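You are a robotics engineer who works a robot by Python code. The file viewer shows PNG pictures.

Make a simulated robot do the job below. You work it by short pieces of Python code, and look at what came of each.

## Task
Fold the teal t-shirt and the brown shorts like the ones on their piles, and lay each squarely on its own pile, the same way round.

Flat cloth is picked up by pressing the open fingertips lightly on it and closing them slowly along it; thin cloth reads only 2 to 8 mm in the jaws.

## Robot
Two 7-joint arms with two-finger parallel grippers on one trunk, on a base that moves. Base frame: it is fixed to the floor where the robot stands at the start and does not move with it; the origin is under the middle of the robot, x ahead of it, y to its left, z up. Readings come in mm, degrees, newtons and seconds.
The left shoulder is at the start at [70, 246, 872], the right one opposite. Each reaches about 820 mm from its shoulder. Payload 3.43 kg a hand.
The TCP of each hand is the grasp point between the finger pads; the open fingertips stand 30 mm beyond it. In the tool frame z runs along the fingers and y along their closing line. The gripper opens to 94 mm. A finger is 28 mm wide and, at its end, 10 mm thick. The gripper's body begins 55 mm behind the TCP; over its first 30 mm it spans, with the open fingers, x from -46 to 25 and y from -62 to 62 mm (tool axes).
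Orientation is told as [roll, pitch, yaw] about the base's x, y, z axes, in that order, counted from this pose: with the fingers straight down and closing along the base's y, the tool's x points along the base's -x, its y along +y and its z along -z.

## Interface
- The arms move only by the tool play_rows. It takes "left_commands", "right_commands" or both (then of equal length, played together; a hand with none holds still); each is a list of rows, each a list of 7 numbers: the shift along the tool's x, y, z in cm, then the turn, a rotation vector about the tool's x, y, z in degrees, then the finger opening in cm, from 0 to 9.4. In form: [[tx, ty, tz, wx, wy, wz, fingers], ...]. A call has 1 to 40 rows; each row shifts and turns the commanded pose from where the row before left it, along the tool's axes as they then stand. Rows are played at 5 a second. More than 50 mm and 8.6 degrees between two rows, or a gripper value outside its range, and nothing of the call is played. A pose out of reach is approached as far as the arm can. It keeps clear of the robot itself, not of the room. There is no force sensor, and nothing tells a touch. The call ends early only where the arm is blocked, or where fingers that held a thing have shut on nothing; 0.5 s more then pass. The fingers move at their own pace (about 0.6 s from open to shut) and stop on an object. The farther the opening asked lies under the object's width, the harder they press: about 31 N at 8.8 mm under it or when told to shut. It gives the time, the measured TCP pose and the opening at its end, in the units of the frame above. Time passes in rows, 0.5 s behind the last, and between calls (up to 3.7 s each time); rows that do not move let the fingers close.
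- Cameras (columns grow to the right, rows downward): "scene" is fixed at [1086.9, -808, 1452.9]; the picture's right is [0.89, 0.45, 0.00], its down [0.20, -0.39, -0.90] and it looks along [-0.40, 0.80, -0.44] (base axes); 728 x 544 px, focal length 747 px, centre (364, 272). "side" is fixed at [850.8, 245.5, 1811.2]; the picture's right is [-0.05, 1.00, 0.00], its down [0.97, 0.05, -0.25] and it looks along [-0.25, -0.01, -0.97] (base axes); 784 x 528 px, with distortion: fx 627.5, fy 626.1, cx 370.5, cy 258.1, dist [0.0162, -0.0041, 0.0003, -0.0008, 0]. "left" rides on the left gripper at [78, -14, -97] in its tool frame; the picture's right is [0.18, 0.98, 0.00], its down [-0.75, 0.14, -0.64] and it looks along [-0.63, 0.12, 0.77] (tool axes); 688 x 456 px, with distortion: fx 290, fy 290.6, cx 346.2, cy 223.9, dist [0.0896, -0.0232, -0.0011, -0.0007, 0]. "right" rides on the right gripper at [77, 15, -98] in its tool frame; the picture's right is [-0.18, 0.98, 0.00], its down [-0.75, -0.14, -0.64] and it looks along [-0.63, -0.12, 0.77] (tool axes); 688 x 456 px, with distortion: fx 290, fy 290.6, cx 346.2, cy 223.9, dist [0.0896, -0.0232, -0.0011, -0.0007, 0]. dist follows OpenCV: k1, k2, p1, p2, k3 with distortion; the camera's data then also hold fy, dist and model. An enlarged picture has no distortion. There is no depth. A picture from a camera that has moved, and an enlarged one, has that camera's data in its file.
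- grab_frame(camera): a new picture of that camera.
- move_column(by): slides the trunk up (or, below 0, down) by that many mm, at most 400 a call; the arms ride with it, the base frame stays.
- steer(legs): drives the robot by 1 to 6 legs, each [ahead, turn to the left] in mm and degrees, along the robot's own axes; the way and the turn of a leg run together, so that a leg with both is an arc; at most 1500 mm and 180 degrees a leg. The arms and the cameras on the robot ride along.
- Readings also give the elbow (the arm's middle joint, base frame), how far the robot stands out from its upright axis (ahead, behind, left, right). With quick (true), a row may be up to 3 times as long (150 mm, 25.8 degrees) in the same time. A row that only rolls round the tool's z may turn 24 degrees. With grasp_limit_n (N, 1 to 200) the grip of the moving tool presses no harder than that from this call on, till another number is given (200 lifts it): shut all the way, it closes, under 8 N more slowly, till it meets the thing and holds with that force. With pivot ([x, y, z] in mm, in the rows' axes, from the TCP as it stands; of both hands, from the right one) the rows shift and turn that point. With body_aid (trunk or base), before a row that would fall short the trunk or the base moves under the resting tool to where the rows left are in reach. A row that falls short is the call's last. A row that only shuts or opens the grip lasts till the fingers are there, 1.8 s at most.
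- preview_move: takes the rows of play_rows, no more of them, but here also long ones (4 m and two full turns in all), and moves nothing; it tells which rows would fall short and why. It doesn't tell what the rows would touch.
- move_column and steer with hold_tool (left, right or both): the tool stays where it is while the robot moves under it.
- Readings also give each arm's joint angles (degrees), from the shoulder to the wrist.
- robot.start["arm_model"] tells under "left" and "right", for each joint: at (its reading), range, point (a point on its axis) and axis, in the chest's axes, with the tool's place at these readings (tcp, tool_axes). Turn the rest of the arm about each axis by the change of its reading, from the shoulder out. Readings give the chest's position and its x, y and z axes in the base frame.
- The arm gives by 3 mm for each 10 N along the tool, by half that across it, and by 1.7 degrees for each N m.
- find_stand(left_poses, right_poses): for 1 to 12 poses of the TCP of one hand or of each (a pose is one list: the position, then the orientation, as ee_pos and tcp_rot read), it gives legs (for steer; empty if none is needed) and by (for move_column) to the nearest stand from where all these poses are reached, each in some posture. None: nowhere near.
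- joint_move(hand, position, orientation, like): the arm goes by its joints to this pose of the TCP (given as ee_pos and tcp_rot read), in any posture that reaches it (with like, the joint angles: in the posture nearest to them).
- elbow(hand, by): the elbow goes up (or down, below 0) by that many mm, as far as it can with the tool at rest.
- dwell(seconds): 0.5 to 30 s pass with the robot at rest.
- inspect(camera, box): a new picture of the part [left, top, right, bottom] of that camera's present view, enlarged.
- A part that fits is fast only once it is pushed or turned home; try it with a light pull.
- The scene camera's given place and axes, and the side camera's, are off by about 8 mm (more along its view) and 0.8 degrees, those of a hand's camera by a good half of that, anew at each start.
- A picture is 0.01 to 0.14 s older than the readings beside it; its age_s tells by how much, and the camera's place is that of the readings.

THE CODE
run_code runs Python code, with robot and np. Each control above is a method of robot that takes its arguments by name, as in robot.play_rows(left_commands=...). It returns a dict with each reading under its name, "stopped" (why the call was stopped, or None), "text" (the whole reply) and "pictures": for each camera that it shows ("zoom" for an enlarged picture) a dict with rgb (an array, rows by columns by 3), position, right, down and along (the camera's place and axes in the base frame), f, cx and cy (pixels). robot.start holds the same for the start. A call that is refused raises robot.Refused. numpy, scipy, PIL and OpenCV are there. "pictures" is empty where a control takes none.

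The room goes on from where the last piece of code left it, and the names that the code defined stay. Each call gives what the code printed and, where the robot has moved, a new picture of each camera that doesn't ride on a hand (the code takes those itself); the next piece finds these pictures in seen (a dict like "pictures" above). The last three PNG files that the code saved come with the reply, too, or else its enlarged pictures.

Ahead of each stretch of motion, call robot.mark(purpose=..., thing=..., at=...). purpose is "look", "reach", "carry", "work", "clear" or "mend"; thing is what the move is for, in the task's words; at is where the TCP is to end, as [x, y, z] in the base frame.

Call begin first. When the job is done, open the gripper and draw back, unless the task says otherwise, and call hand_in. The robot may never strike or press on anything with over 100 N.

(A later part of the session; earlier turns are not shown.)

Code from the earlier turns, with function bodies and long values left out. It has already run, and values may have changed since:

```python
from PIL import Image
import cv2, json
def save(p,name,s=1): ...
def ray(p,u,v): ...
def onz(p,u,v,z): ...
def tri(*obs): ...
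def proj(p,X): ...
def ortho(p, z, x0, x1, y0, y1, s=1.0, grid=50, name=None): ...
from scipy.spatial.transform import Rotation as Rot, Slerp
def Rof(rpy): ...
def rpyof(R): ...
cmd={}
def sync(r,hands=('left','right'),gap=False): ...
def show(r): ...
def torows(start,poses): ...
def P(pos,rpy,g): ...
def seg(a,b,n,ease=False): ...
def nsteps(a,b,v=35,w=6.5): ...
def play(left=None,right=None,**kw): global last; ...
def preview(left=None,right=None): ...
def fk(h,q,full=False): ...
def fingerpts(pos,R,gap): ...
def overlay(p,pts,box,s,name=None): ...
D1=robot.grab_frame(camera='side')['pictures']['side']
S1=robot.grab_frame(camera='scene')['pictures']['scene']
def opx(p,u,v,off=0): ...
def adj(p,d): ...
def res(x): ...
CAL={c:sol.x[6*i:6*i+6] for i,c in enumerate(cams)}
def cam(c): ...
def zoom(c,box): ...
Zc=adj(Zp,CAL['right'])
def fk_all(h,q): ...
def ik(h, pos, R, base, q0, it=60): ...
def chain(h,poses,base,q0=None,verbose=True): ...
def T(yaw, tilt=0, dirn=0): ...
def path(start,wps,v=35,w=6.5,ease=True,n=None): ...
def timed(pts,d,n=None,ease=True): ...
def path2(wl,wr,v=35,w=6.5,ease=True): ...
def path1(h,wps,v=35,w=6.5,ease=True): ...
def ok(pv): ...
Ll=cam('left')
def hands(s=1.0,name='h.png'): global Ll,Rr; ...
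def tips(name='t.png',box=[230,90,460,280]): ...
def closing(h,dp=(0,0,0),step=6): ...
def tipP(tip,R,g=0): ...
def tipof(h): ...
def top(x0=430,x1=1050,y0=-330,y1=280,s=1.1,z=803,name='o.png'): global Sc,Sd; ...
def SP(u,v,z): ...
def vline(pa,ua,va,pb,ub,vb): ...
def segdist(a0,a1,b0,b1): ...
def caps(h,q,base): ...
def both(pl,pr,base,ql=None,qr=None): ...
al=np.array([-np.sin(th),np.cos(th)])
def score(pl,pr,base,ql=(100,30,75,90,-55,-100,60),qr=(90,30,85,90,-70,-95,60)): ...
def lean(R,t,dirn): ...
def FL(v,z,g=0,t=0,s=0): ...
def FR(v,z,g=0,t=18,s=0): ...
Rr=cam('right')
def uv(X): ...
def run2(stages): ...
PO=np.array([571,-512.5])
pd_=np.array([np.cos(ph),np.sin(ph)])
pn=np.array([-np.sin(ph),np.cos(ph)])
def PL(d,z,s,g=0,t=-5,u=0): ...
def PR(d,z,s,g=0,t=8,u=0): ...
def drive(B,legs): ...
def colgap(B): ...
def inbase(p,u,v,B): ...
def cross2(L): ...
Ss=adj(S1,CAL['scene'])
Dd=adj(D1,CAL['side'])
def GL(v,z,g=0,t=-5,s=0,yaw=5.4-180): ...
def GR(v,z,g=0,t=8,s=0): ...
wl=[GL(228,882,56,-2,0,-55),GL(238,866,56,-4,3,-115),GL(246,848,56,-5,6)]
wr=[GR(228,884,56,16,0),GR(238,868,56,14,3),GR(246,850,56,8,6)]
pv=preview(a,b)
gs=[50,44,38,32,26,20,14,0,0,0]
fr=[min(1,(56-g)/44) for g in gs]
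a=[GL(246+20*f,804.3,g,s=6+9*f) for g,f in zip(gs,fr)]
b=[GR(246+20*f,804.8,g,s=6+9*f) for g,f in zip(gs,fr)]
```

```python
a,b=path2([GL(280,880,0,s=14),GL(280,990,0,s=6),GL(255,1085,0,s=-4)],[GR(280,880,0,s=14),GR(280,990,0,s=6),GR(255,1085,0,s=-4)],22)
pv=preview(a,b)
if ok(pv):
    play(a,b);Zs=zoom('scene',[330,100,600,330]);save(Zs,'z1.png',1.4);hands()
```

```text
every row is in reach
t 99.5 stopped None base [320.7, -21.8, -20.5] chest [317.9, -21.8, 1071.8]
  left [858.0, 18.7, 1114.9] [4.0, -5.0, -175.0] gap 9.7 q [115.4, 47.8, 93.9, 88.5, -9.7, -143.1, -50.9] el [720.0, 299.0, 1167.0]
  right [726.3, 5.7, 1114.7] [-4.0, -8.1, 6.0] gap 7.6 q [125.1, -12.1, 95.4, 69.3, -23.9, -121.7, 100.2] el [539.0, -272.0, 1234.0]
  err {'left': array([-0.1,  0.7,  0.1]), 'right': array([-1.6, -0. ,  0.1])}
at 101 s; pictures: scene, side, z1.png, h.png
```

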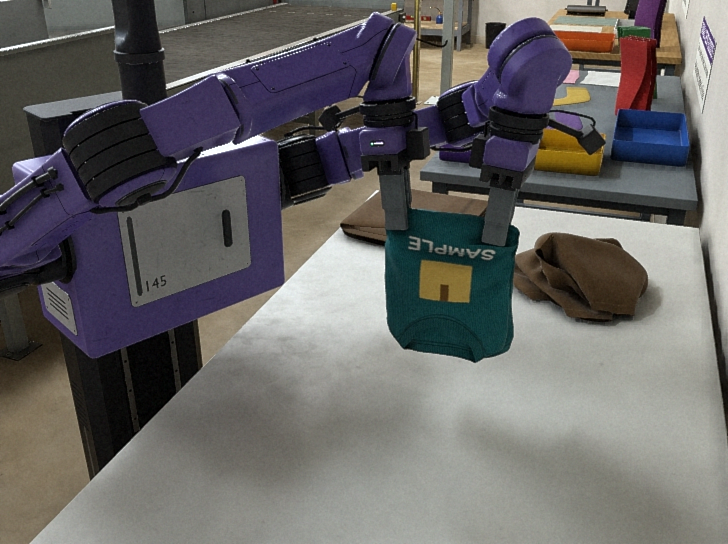

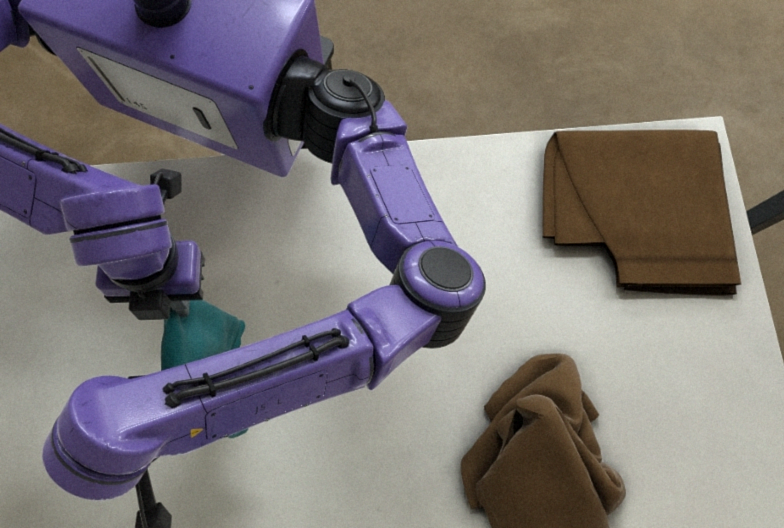

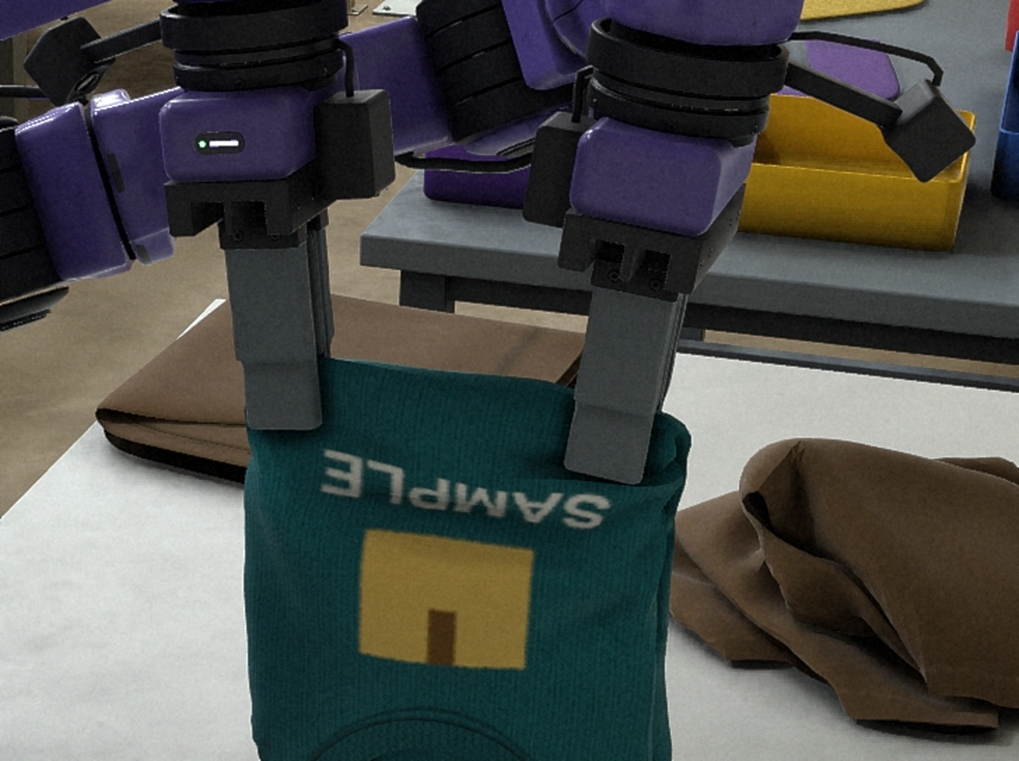

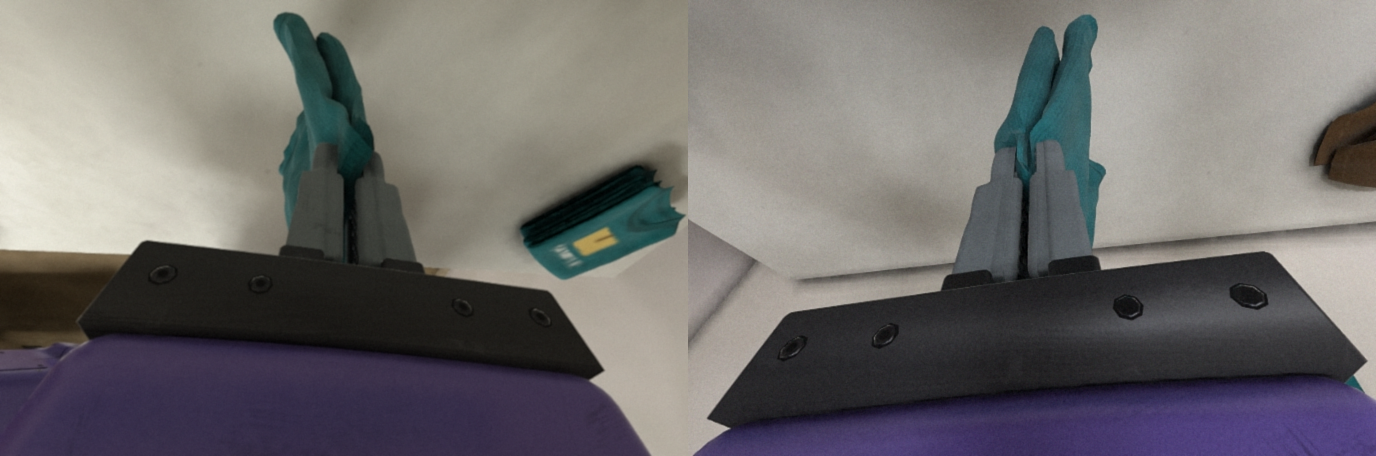

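```python
Zs=zoom('scene',[350,200,570,370]);save(Zs,'z1.png',1.4)
Zl=zoom('left',[500,150,688,290]);save(Zl,'z2.png',1.6)
def onplane(p,u,v,X0,n):
    o,d=ray(p,u,v);return o+d*((np.array(X0)-o)@n)/(d@n)
X0=SP(0,250,1000)
for n,(u,v) in dict(nk1=(403,348),nk2=(476,362),logoLow=(421,259)).items():
    X=onplane(Sc:=cam('scene'),u,v,X0,np.r_[al,0]);print(n,uv(X),X[2])
print('hem corners',tri((Ll,288,13),(Rr,1100-688,166)),tri((Rr,1086-688,14),(Ll,280,168)))
```

```text
nk1 [-53.4 250. ] 903.8455115530556
nk2 [ 50.5 250. ] 904.8199263390212
logoLow [-31.7 250. ] 1044.666843341301
hem corners (array([872.8,  63.5, 897.7]), [3.1, 3.1]) (array([716.2,  45.9, 894.5]), [4.0, 4.0])
at 101 s; pictures: z1.png, z2.png
```

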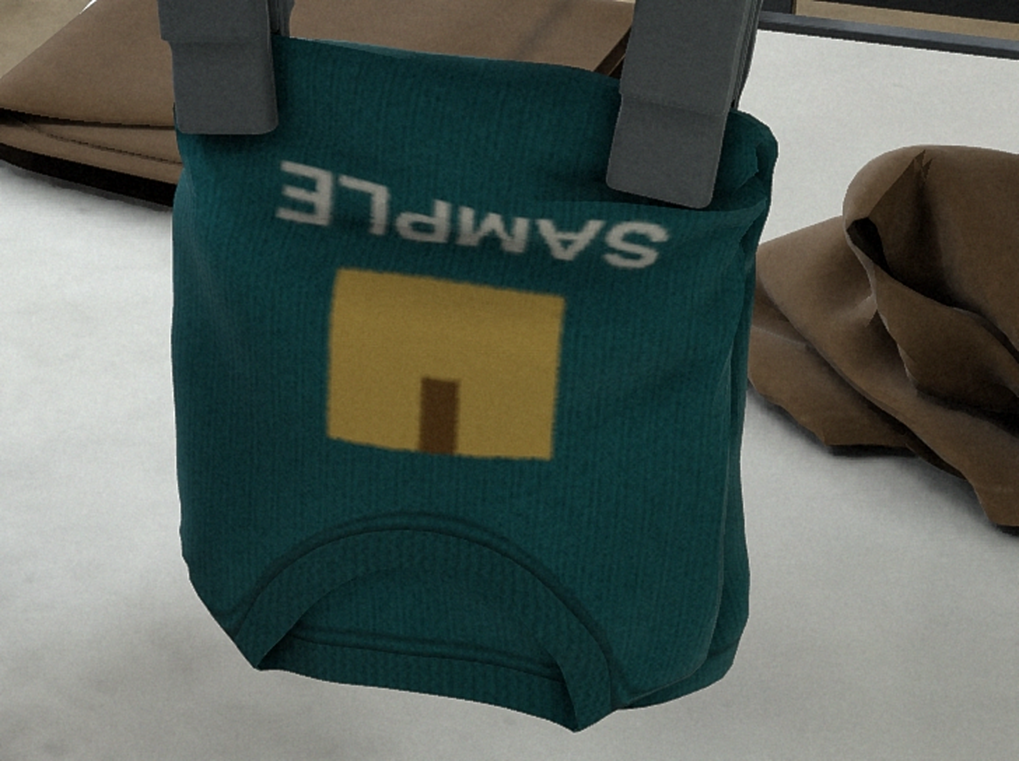

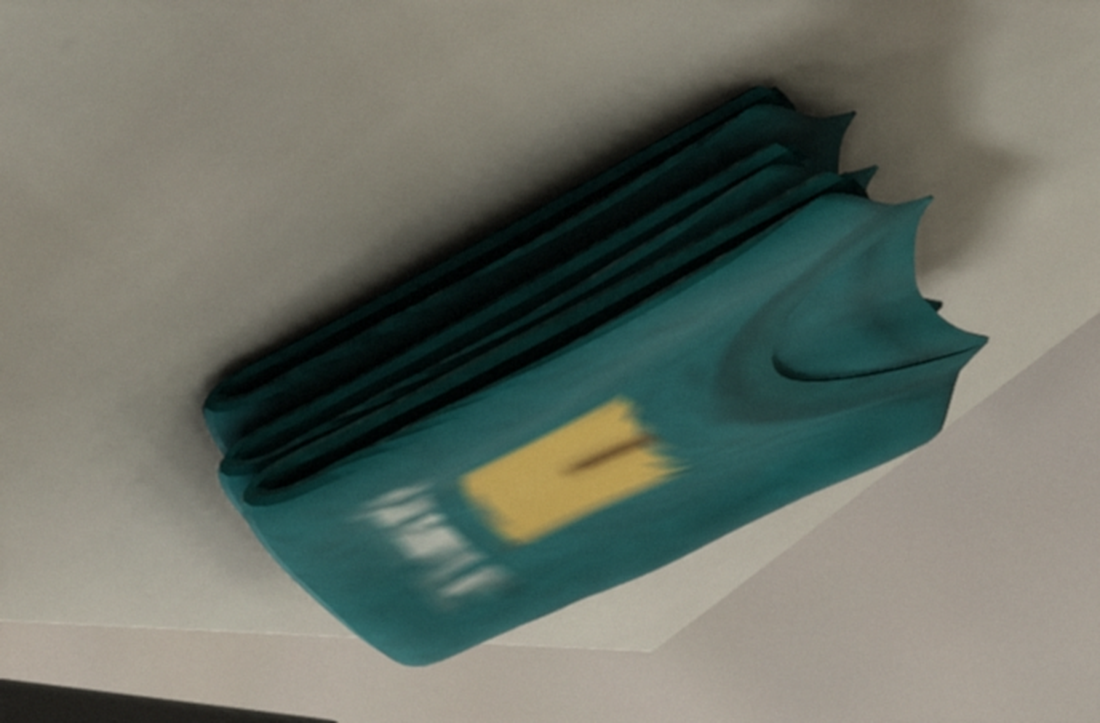

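```python
for n,(p,q) in dict(nkL=((932,197),(541,624)),nkR=((987,339),(346,584)),lg2=((460,477),(596,339)),lg3=((624,398),(561,459)),lg1=((513,545),(424,293)),cL=((246,497),(758,212)),cR=((415,664),(283,70)),shL=((835,195),(626,610))).items():
    X,e=tri((Zl,p[0]/1.6,p[1]/1.6),(Zc,q[0]/1.5,q[1]/1.5));print(n,X,e,'d,n',np.array([(X[:2]-PO)@pd_,(X[:2]-PO)@pn]))
```

```text
nkL [ 791.4 -556.6  848.9] [1.6, 1.6] d,n [218.9  50.9]
nkR [ 747.3 -647.6  847.9] [2.2, 2.2] d,n [216.4 -50.2]
lg2 [ 647.  -503.2  853.9] [0.3, 0.3] d,n [65.4 39.9]
lg3 [ 696.7 -527.3  854.7] [0.3, 0.3] d,n [120.6  38.4]
lg1 [ 615.9 -565.9  850.8] [1.4, 1.4] d,n [ 63.  -30.1]
cL [ 613.6 -435.9  848.7] [1.5, 1.5] d,n [ 7.2 87.3]
cR [ 536.6 -591.9  850.4] [0.1, 0.1] d,n [  1.5 -86.5]
shL [ 786.6 -511.5  855.4] [0.4, 0.4] d,n [196.   89.9]
at 101 s; pictures: none, as the robot has not moved
```

```python
r=robot.steer(legs=[[0,-23]]);last=r;sync(r);show(r)
ph=np.radians(-24.7);pd_=np.array([np.cos(ph),np.sin(ph)]);pn=np.array([-np.sin(ph),np.cos(ph)])
def PL(d,z,s,g=0,t=-5,u=-2): return tipP(np.r_[PO+d*pd_+(62+u)*pn,z],lean(T(65.3-180,t,65.3),s,-24.7),g)
def PR(d,z,s,g=0,t=8,u=-2): return tipP(np.r_[PO+d*pd_+(-62+u)*pn,z],lean(T(65.3,t,65.3),s,-24.7),g)
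def pairpose(c,hd,s,half=62,g=0,tl=-5,tr=8):
    # c: mid point of the fingertips; hd: direction from right hand to left hand; s: lean towards hd-90
    n=np.array([np.cos(np.radians(hd)),np.sin(np.radians(hd)),0])
    return tipP(np.array(c)+half*n,lean(T(hd-180,tl,hd),s,hd-90),g),tipP(np.array(c)-half*n,lean(T(hd,tr,hd),s,hd-90),g)
c0=(tipof('left')+tipof('right'))/2;dv=tipof('left')-tipof('right');h0=np.degrees(np.arctan2(dv[1],dv[0]));print(c0,h0,np.linalg.norm(dv))
c1=np.r_[PO+245*pd_-2*pn,1068]
n=24;s=np.arange(1,n+1)/n;s=0.5*s+0.5*(0.5-0.5*np.cos(np.pi*s))
tr=[pairpose(c0+(c1-c0)*k,h0+(65.3-h0)*k,4+44*k) for k in s]
a=[x[0] for x in tr];b=[x[1] for x in tr]
lay=[(240,1043,48),(175,1022,48),(115,965,48),(60,905,48),(34,876,48)]
keep=dict(cmd);cmd['left'],cmd['right']=a[-1],b[-1]
a2,b2=path2([PL(*x) for x in lay],[PR(*x) for x in lay],30);cmd.update(keep)
pv=preview(a+a2,b+b2);print(len(a),len(a2))
if ok(pv):
    play(a,b);hands()
```

```text
t 103.3 stopped None base [317.9, -18.2, -43.1] chest [317.4, -21.9, 1071.8]
  left [831.4, -191.7, 1114.5] [4.0, -5.1, 162.2] gap 9.4 q [115.4, 47.8, 93.8, 88.5, -9.7, -143.0, -51.1] el [812.0, 120.0, 1166.0]
  right [705.5, -153.2, 1114.7] [-4.0, -8.1, -16.8] gap 7.2 q [125.3, -12.2, 95.2, 69.2, -23.8, -121.6, 100.3] el [426.0, -336.0, 1234.0]
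[ 768.6 -174.7 1084.9] -16.993348826719853 124.74234810875411
every row is in reach
24 12
t 109.6 stopped None base [317.9, -18.2, -43.1] chest [317.3, -22.0, 1071.8]
  left [800.0, -549.0, 1088.3] [48.1, -3.3, -118.5] gap 8.6 q [107.9, -17.1, 83.7, 28.5, -87.0, -87.5, 0.4] el [646.0, -147.0, 1151.0]
  right [745.2, -667.2, 1087.2] [-48.3, -5.6, 71.0] gap 6.8 q [87.7, 26.7, 123.7, 57.5, -85.3, -79.6, -63.5] el [324.0, -513.0, 1077.0]
  err {'left': array([ 0.4, -0.3,  0.3]), 'right': array([ 0.2,  0.4, -0.7])}
at 110 s; pictures: scene, side, h.png
```

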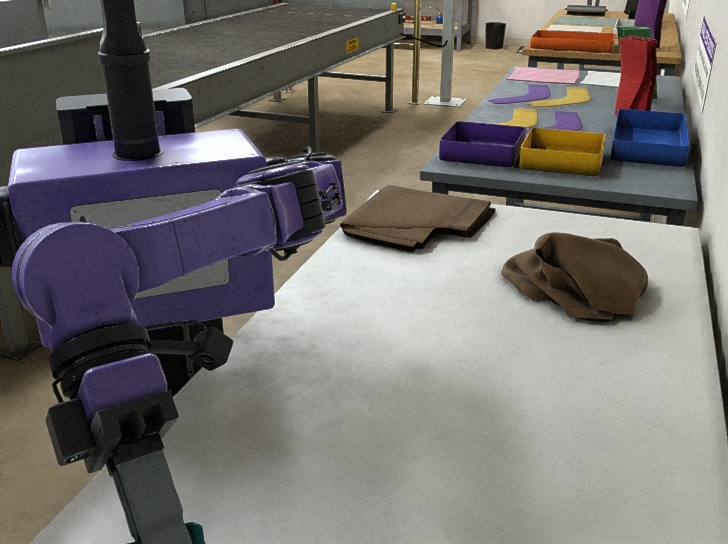

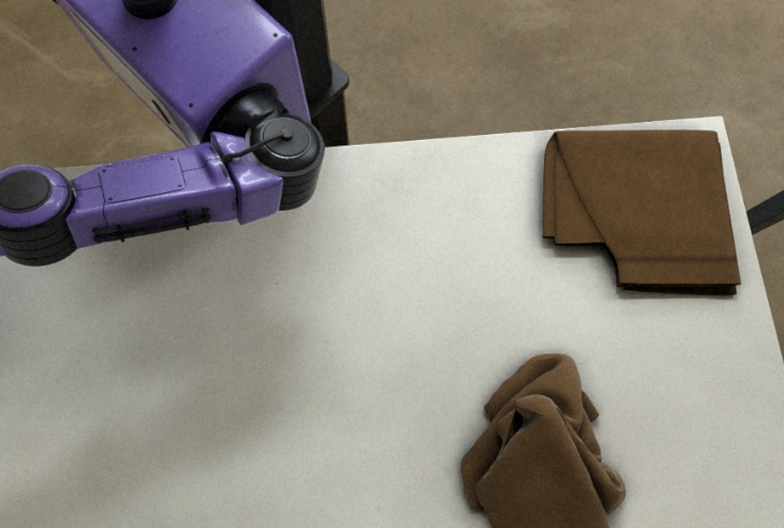

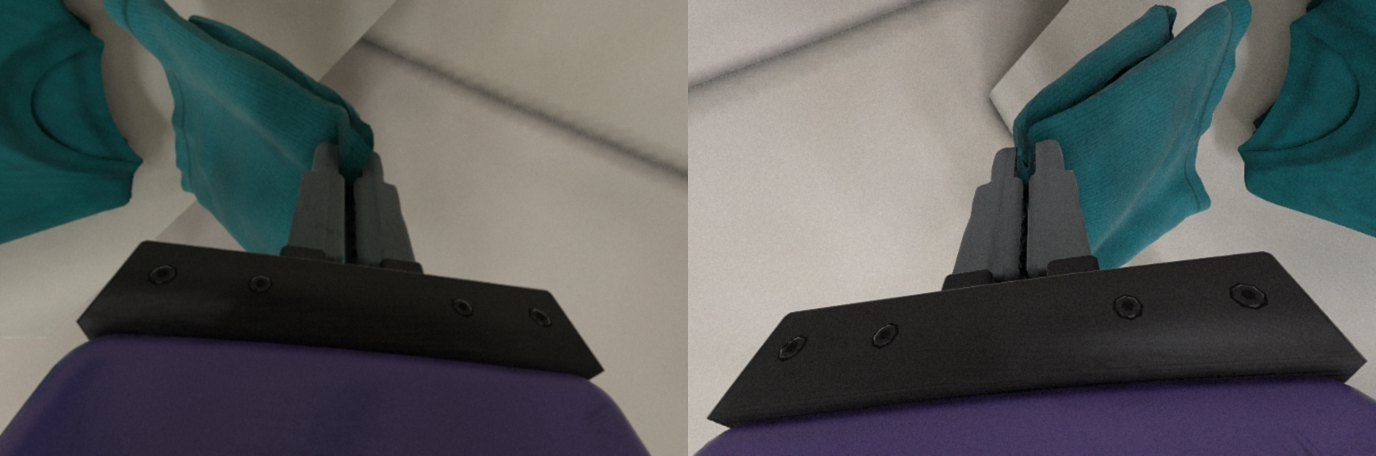

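```python
def dn(X): return np.array([(X[:2]-PO)@pd_,(X[:2]-PO)@pn,X[2]])
X,e=tri((Ll,187,191),(Rr,1248-688,5));print(dn(X),e)
X,e=tri((Ll,97,0),(Rr,1209-688,207));print(dn(X),e)
print(dn(onz(Ll,143,161,849)),dn(onz(Ll,103,42,849)),dn(onz(Rr,1239-688,150,849)),dn(onz(Rr,1291-688,28,849)))
```

```text
[236.2 -74.  883.7] [1.3, 1.3]
[212.8  84.  896.8] [1.1, 1.1]
[218.9 -52.6 849. ] [221.9  47.5 849. ] [216.9  49.4 849. ] [215.6 -50.3 849. ]
at 110 s; pictures: none, as the robot has not moved
```

```python
lay=[(232,1035,48),(178,1012,49),(118,958,50),(68,908,52),(40,880,54)]
a,b=path2([PL(*x,u=-3) for x in lay],[PR(*x,u=-3) for x in lay],20)
pv=preview(a,b)
if ok(pv):
    play(a,b);hands()
```

```text
every row is in reach
t 114.2 stopped None base [317.9, -18.2, -43.1] chest [317.4, -21.8, 1072.0]
  left [612.1, -463.6, 897.9] [54.2, -3.2, -118.8] gap 8.6 q [105.1, -12.4, 67.5, 84.8, -91.7, -103.7, 62.4] el [673.0, -139.0, 1133.0]
  right [556.3, -581.5, 897.4] [-54.2, -4.8, 72.0] gap 6.8 q [56.7, 76.9, 114.7, 120.3, -109.4, -40.6, -49.2] el [74.0, -508.0, 1032.0]
  err {'left': array([ 1. , -0.5,  0.3]), 'right': array([-0.3,  0.5, -0.1])}
at 114 s; pictures: scene, side, h.png
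```

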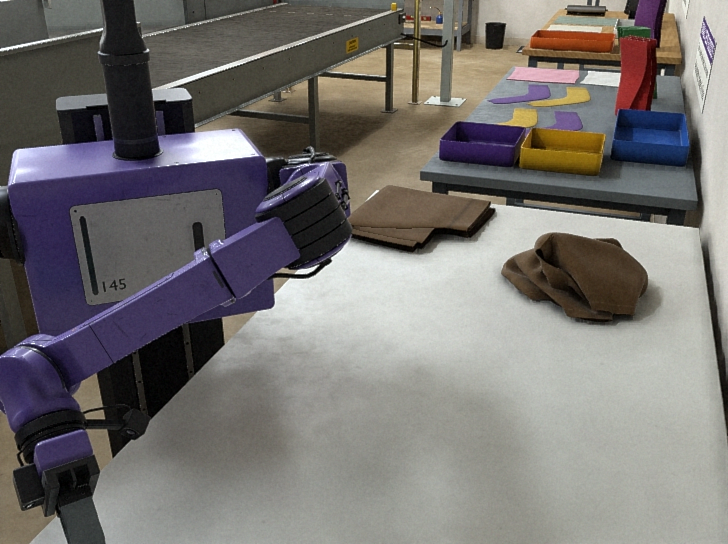

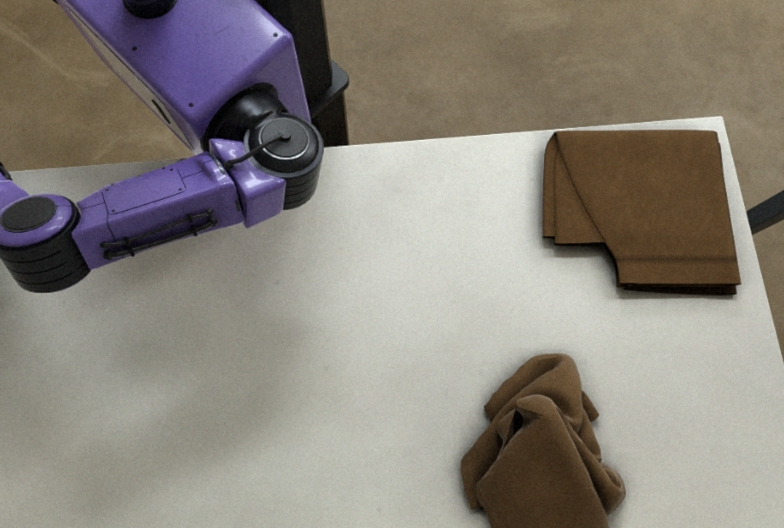

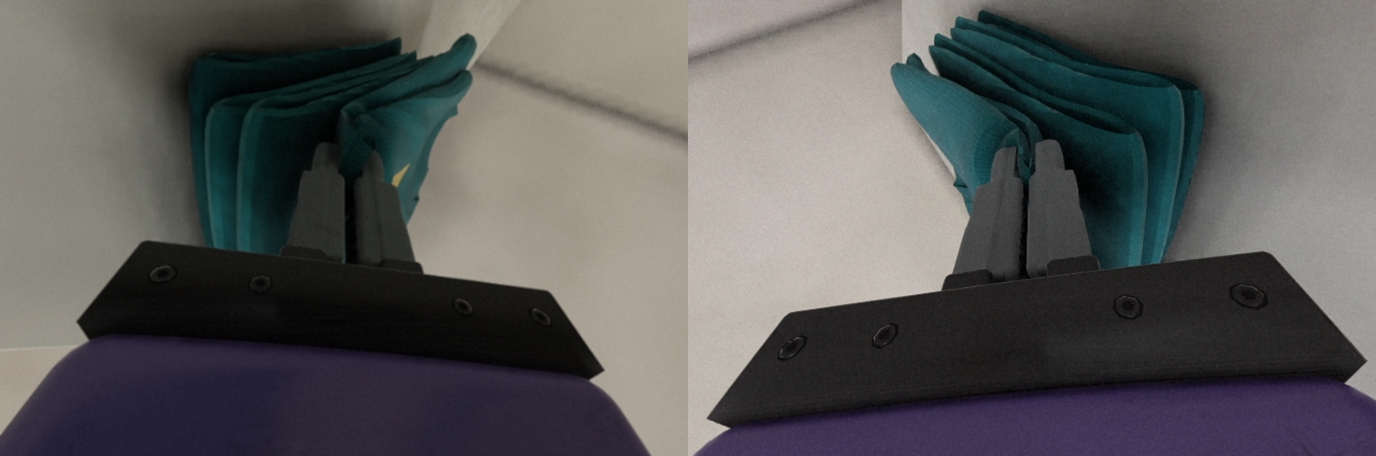

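```python
Zl=zoom('left',[170,10,500,230]);Zr=zoom('right',[190,0,520,220]);save(Zl,'z1.png',1.6);save(Zr,'z2.png',1.6)
print('hemL',dn(onz(Ll,472,36,862)),'shL',dn(onz(Ll,470,72,875)),'nkL',dn(onz(Ll,457,105,875)),'pile sh L',dn(onz(Ll,415,55,845)))
print('hemR',dn(onz(Rr,913-688,55,862)),'shR',dn(onz(Rr,895-688,66,875)),'pile sh R',dn(onz(Rr,931-688,48,850)))
```

```text
hemL [226.2  97.5 862. ] shL [217.4  76.8 875. ] nkL [226.5  47.5 875. ] pile sh L [165.4  86.4 845. ]
hemR [225.3 -80.3 862. ] shR [248.  -72.1 875. ] pile sh R [210.5 -83.8 850. ]
at 114 s; pictures: z1.png, z2.png
```

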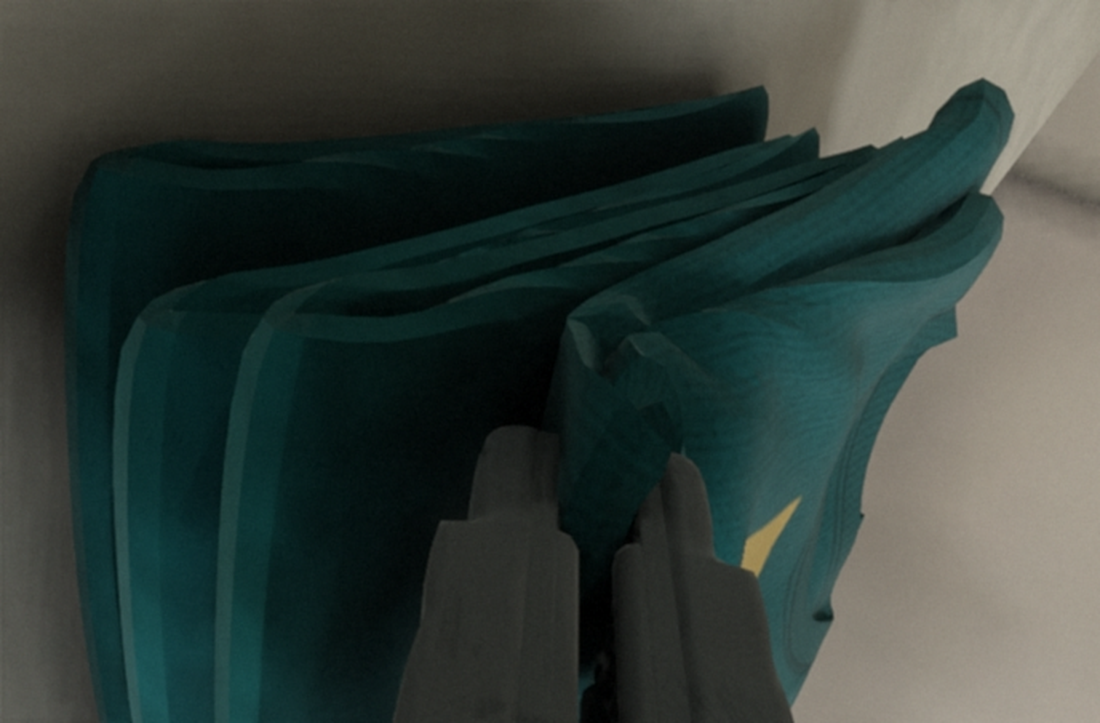

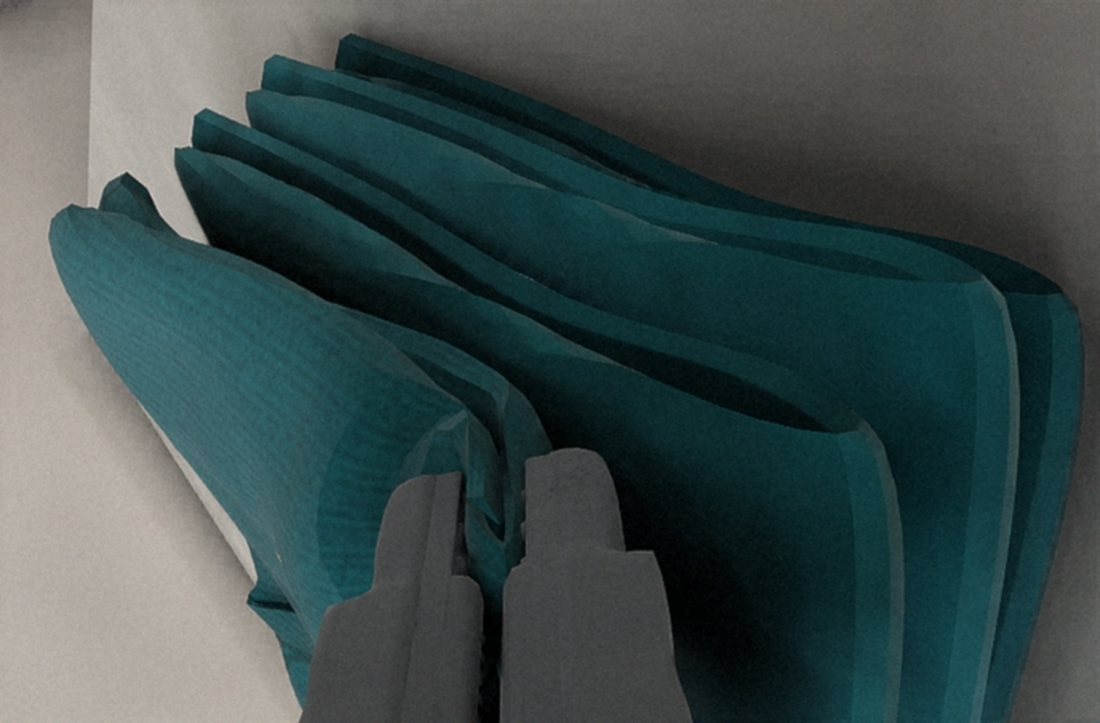

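```python
X,e=tri((Zl,955/1.6,338/1.6),(Zr,248/1.6,602/1.6));print('neck L',dn(X),e)
print('neck R',dn(onz(Zl,831/1.6,621/1.6,X[2])))
a,b=path2([PL(22,871,58,u=-4)],[PR(22,871,58,u=-4)],6)
pv=preview(a,b)
if ok(pv):
    play(a,b);Zl=zoom('left',[170,10,500,230]);Zr=zoom('right',[190,0,520,220]);save(Zl,'z1.png',1.6);save(Zr,'z2.png',1.6)
```

```text
neck L [218.1  42.9 882.3] [1.9, 1.9]
neck R [223.6 -62.  882.3]
every row is in reach
t 115.8 stopped None base [317.9, -18.2, -43.1] chest [317.4, -21.5, 1072.3]
  left [593.6, -456.0, 888.1] [58.4, -2.9, -118.7] gap 8.6 q [104.9, -16.2, 65.2, 85.6, -91.7, -108.2, 69.3] el [657.0, -148.0, 1130.0]
  right [538.6, -574.3, 887.7] [-58.6, -4.1, 72.2] gap 6.8 q [52.5, 81.9, 113.7, 124.3, -122.3, -31.0, -43.8] el [52.0, -498.0, 1041.0]
  err {'left': array([0.3, 0. , 1.3]), 'right': array([-0.2,  0.6,  1. ])}
at 116 s; pictures: scene, side, z1.png, z2.png
```

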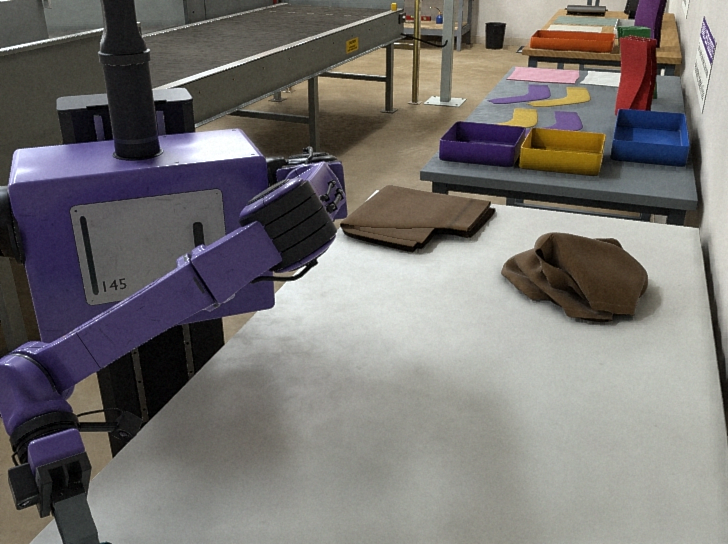

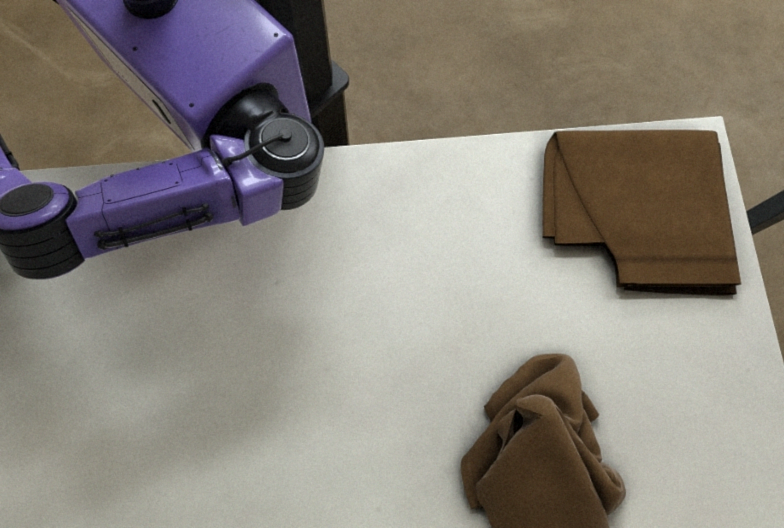

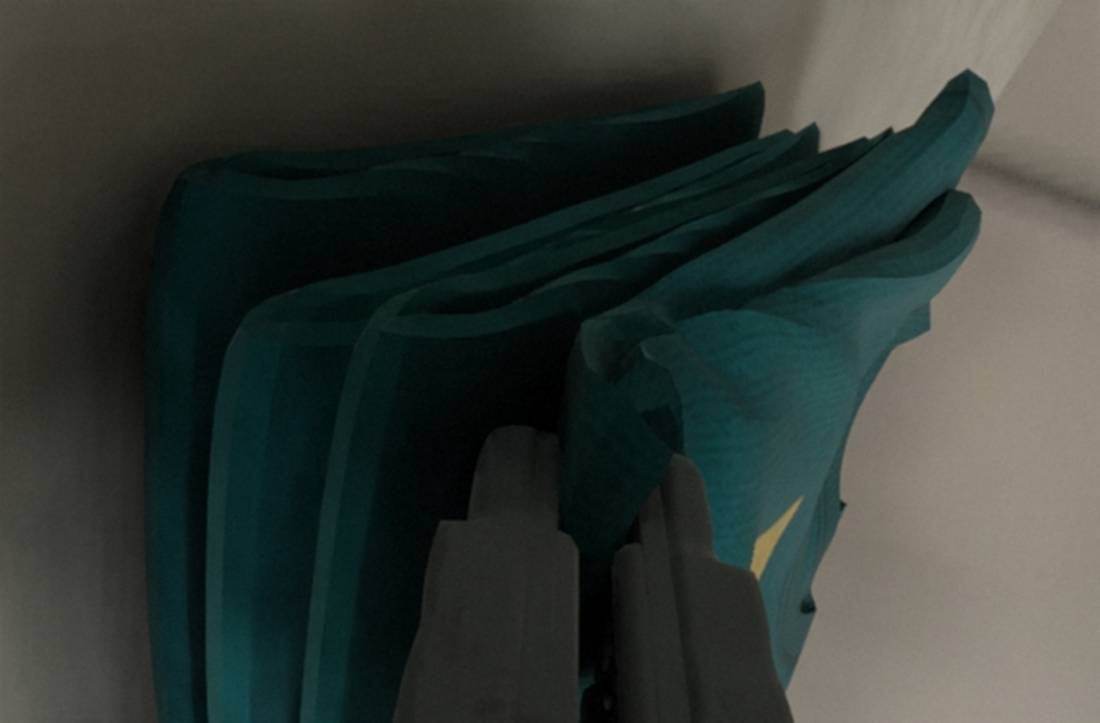

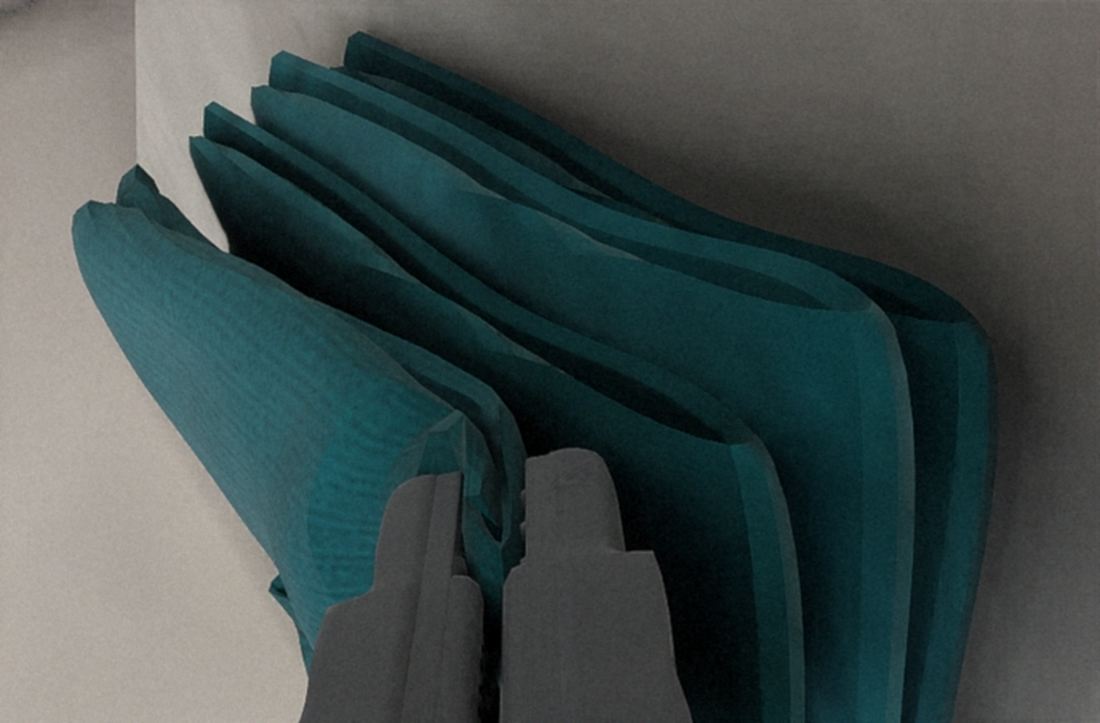

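```python
X,e=tri((Zl,930/1.6,332/1.6),(Zr,268/1.6,590/1.6));print('neck L',dn(X),e)
robot.mark(purpose='clear',thing='teal t-shirt',at=PL(-40,1000,30)[0].tolist())
a,b=run2([([PL(29,883,58,32,u=-4)],[PR(29,883,58,32,u=-4)],4,False),
          ([PL(-14,891,58,34,u=-4),PL(-22,940,48,50,u=10),PL(10,1030,25,80,u=70)],[PR(-14,891,58,34,u=-4),PR(-22,940,48,50,u=-6),PR(20,1040,25,80,t=8,u=-10)],22,True)])
pv=preview(a,b);print(len(a))
if ok(pv):
    play(a,b);hands()
```

```text
neck L [200.3  41.5 880.4] [1.8, 1.8]
every row is in reach
17
t 120.0 stopped None base [317.9, -18.2, -43.1] chest [317.3, -21.8, 1072.7]
  left [625.1, -388.8, 1057.5] [25.3, -4.7, -116.5] gap 79.9 q [113.6, 8.7, 92.1, 92.0, -53.4, -116.3, 49.0] el [741.0, -60.0, 1190.0]
  right [545.5, -584.7, 1067.2] [-25.2, -7.4, 68.7] gap 80.3 q [87.6, 58.6, 120.0, 99.6, -51.9, -111.7, -32.7] el [168.0, -538.0, 1080.0]
  err {'left': array([0.2, 0.3, 0.4]), 'right': array([-0.4,  0.1,  0.3])}
at 120 s; pictures: scene, side, h.png
```

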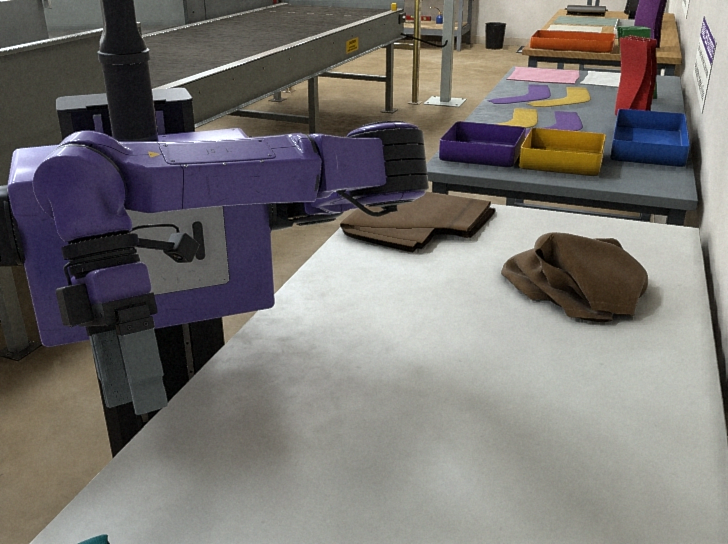

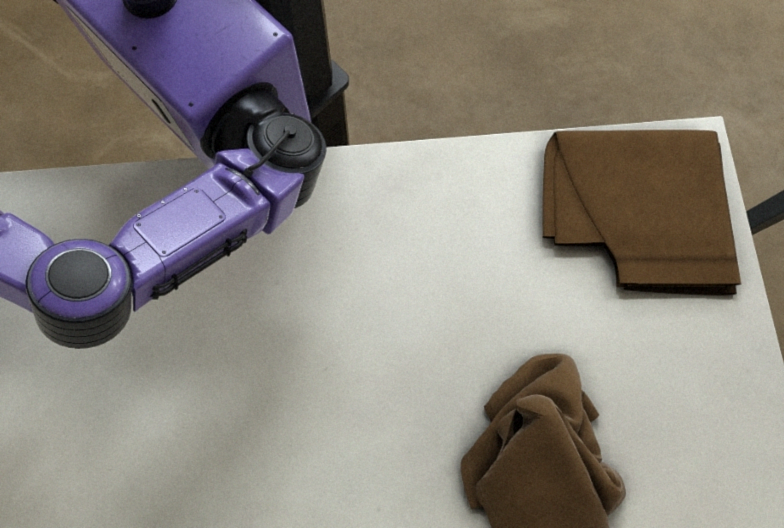

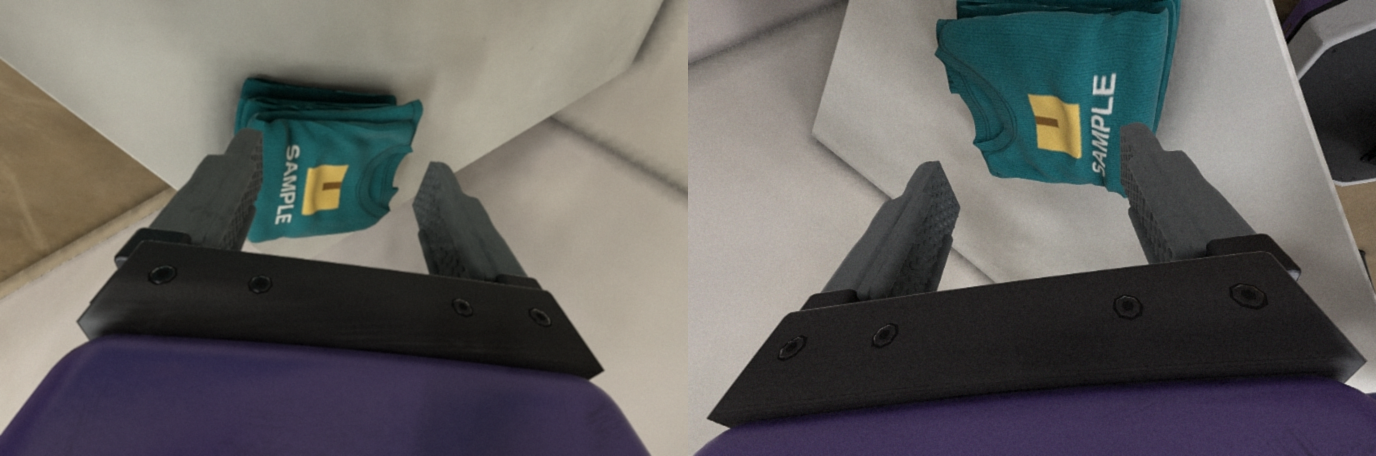

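```python
Zl=zoom('left',[210,60,450,260]);Zr=zoom('right',[220,0,520,220]);save(Zl,'z1.png',1.6);save(Zr,'z2.png',1.6)
def orthoF(p,z,O2,d,n,d0,d1,n0,n1,s):
    D,N=np.meshgrid(np.arange(d0,d1,1/s),np.arange(n0,n1,1/s),indexing='ij')
    X=O2+D.reshape(-1,1)*d+N.reshape(-1,1)*n
    u=proj(p,np.c_[X,np.full(len(X),z)]).astype(np.float32)
    return np.ascontiguousarray(cv2.remap(p['rgb'],u[:,0].reshape(D.shape),u[:,1].reshape(D.shape),cv2.INTER_CUBIC))
ims=[]
for p_,z in ((Zc,852),(Zl,880),(Zr,880)):
    im=orthoF(p_,z,PO,pd_,pn,-40,260,-120,120,1.9)
    poly=np.array([[3,-86],[5,87],[196,89],[218,51],[203,0],[217,-50],[196,-85]])
    cv2.polylines(im,[np.int32(np.c_[(poly[:,1]+120)*1.9,(poly[:,0]+40)*1.9])],True,(255,0,0),1);ims.append(im)
Image.fromarray(np.hstack(ims)).save('z3.png')
```

```text
at 120 s; pictures: z1.png, z2.png, z3.png
```

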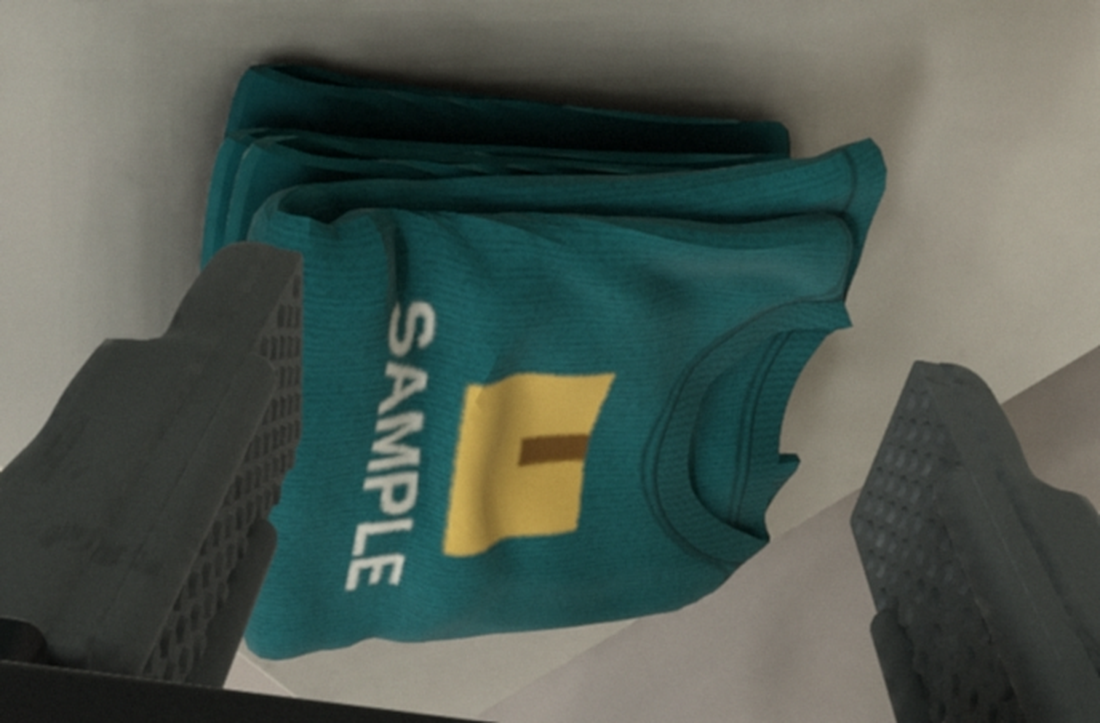

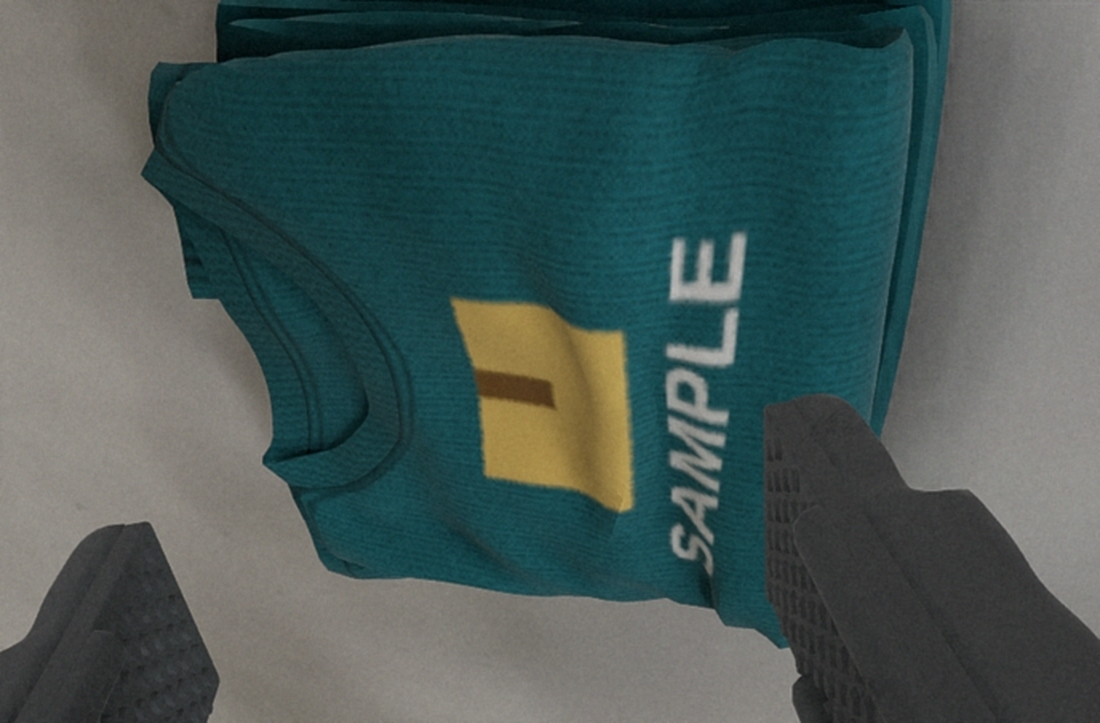

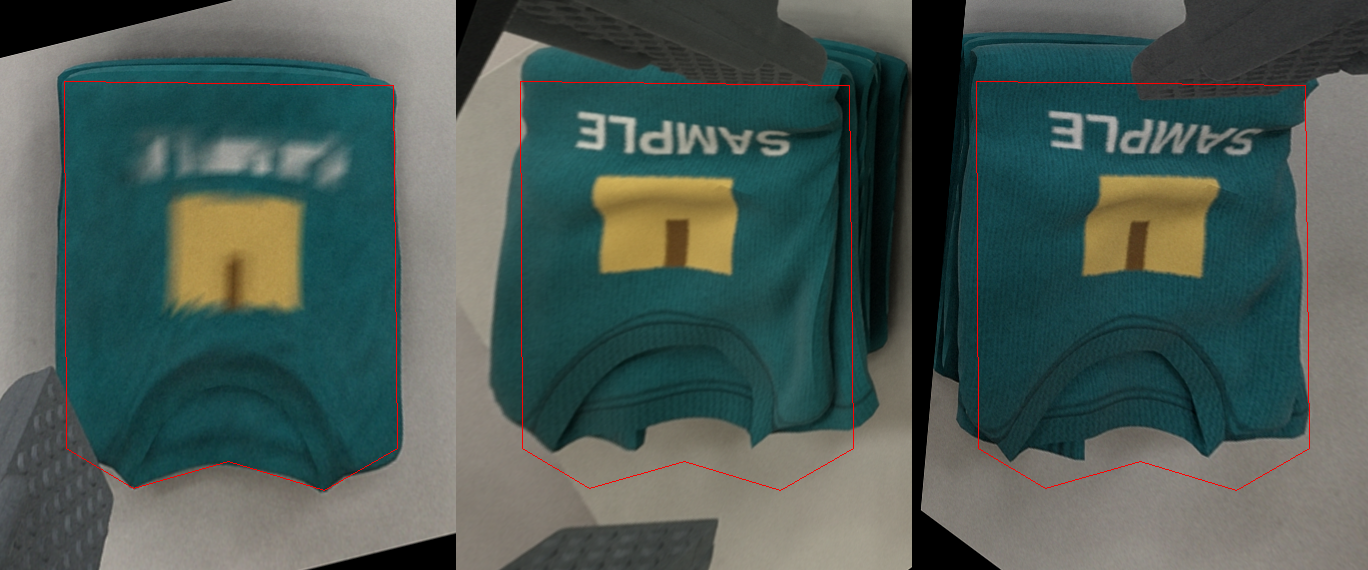

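```python
for n,(p,q) in dict(lgA=((466,386),(633,512)),lgB=((615,373),(485,478)),lgC=((577,531),(451,297)),lgD=((445,556),(626,332)),tape=((520,451),(554,395)),nkL=((850,326),(263,462)),nkR=((769,538),(141,174)),E=((346,590),(746,233)),nkmid=((643,460),(411,400)),flap=((799,457),(192,298))).items():
    X,e=tri((Zl,p[0]/1.6,p[1]/1.6),(Zr,q[0]/1.6,q[1]/1.6));print(n,dn(X),e)
```

```text
lgA [ 49.5  32.9 890.6] [0.3, 0.3]
lgB [101.9  28.6 885.5] [0.8, 0.8]
lgC [ 98.8 -35.6 889.3] [0.5, 0.5]
lgD [ 46.1 -29.9 896.3] [0.5, 0.5]
tape [ 74.7  -1.6 882.2] [0.3, 0.3]
nkL [197.7  34.2 879.5] [1.9, 1.9]
nkR [200.  -68.9 879.9] [2.1, 2.1]
E [ 17.2 -50.3 885.1] [0.2, 0.2]
nkmid [117.5  -4.  892.2] [1.6, 1.6]
flap [202.3 -28.4 876.5] [2.4, 2.4]
at 120 s; pictures: none, as the robot has not moved
```

```python
def bright(p,name,s=1.5,g=0.6,k=1.25):
    x=p['rgb'].astype(np.float32)/255
    x=cv2.bilateralFilter(x,7,0.05,3)
    x=np.clip(k*x**g,0,1)
    im=Image.fromarray((x*255).astype(np.uint8));im.resize((int(im.width*s),int(im.height*s)),Image.LANCZOS).save(name)
def zavg(c,box,n=4):
    ps=[zoom(c,box) for _ in range(n)];p=dict(ps[0]);p['rgb']=np.mean([q['rgb'] for q in ps],0).astype(np.uint8);return p
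Hs=zavg('scene',[492,215,662,340]);bright(Hs,'z1.png',1.7,0.7,1.7)
Hd=zavg('side',[450,345,640,528]);bright(Hd,'z2.png',1.9,0.7,1.5)
Pd=zavg('side',[525,110,760,310]);bright(Pd,'z3.png',1.7,0.8,1.5)
```

```text
at 120 s; pictures: z1.png, z2.png, z3.png
```

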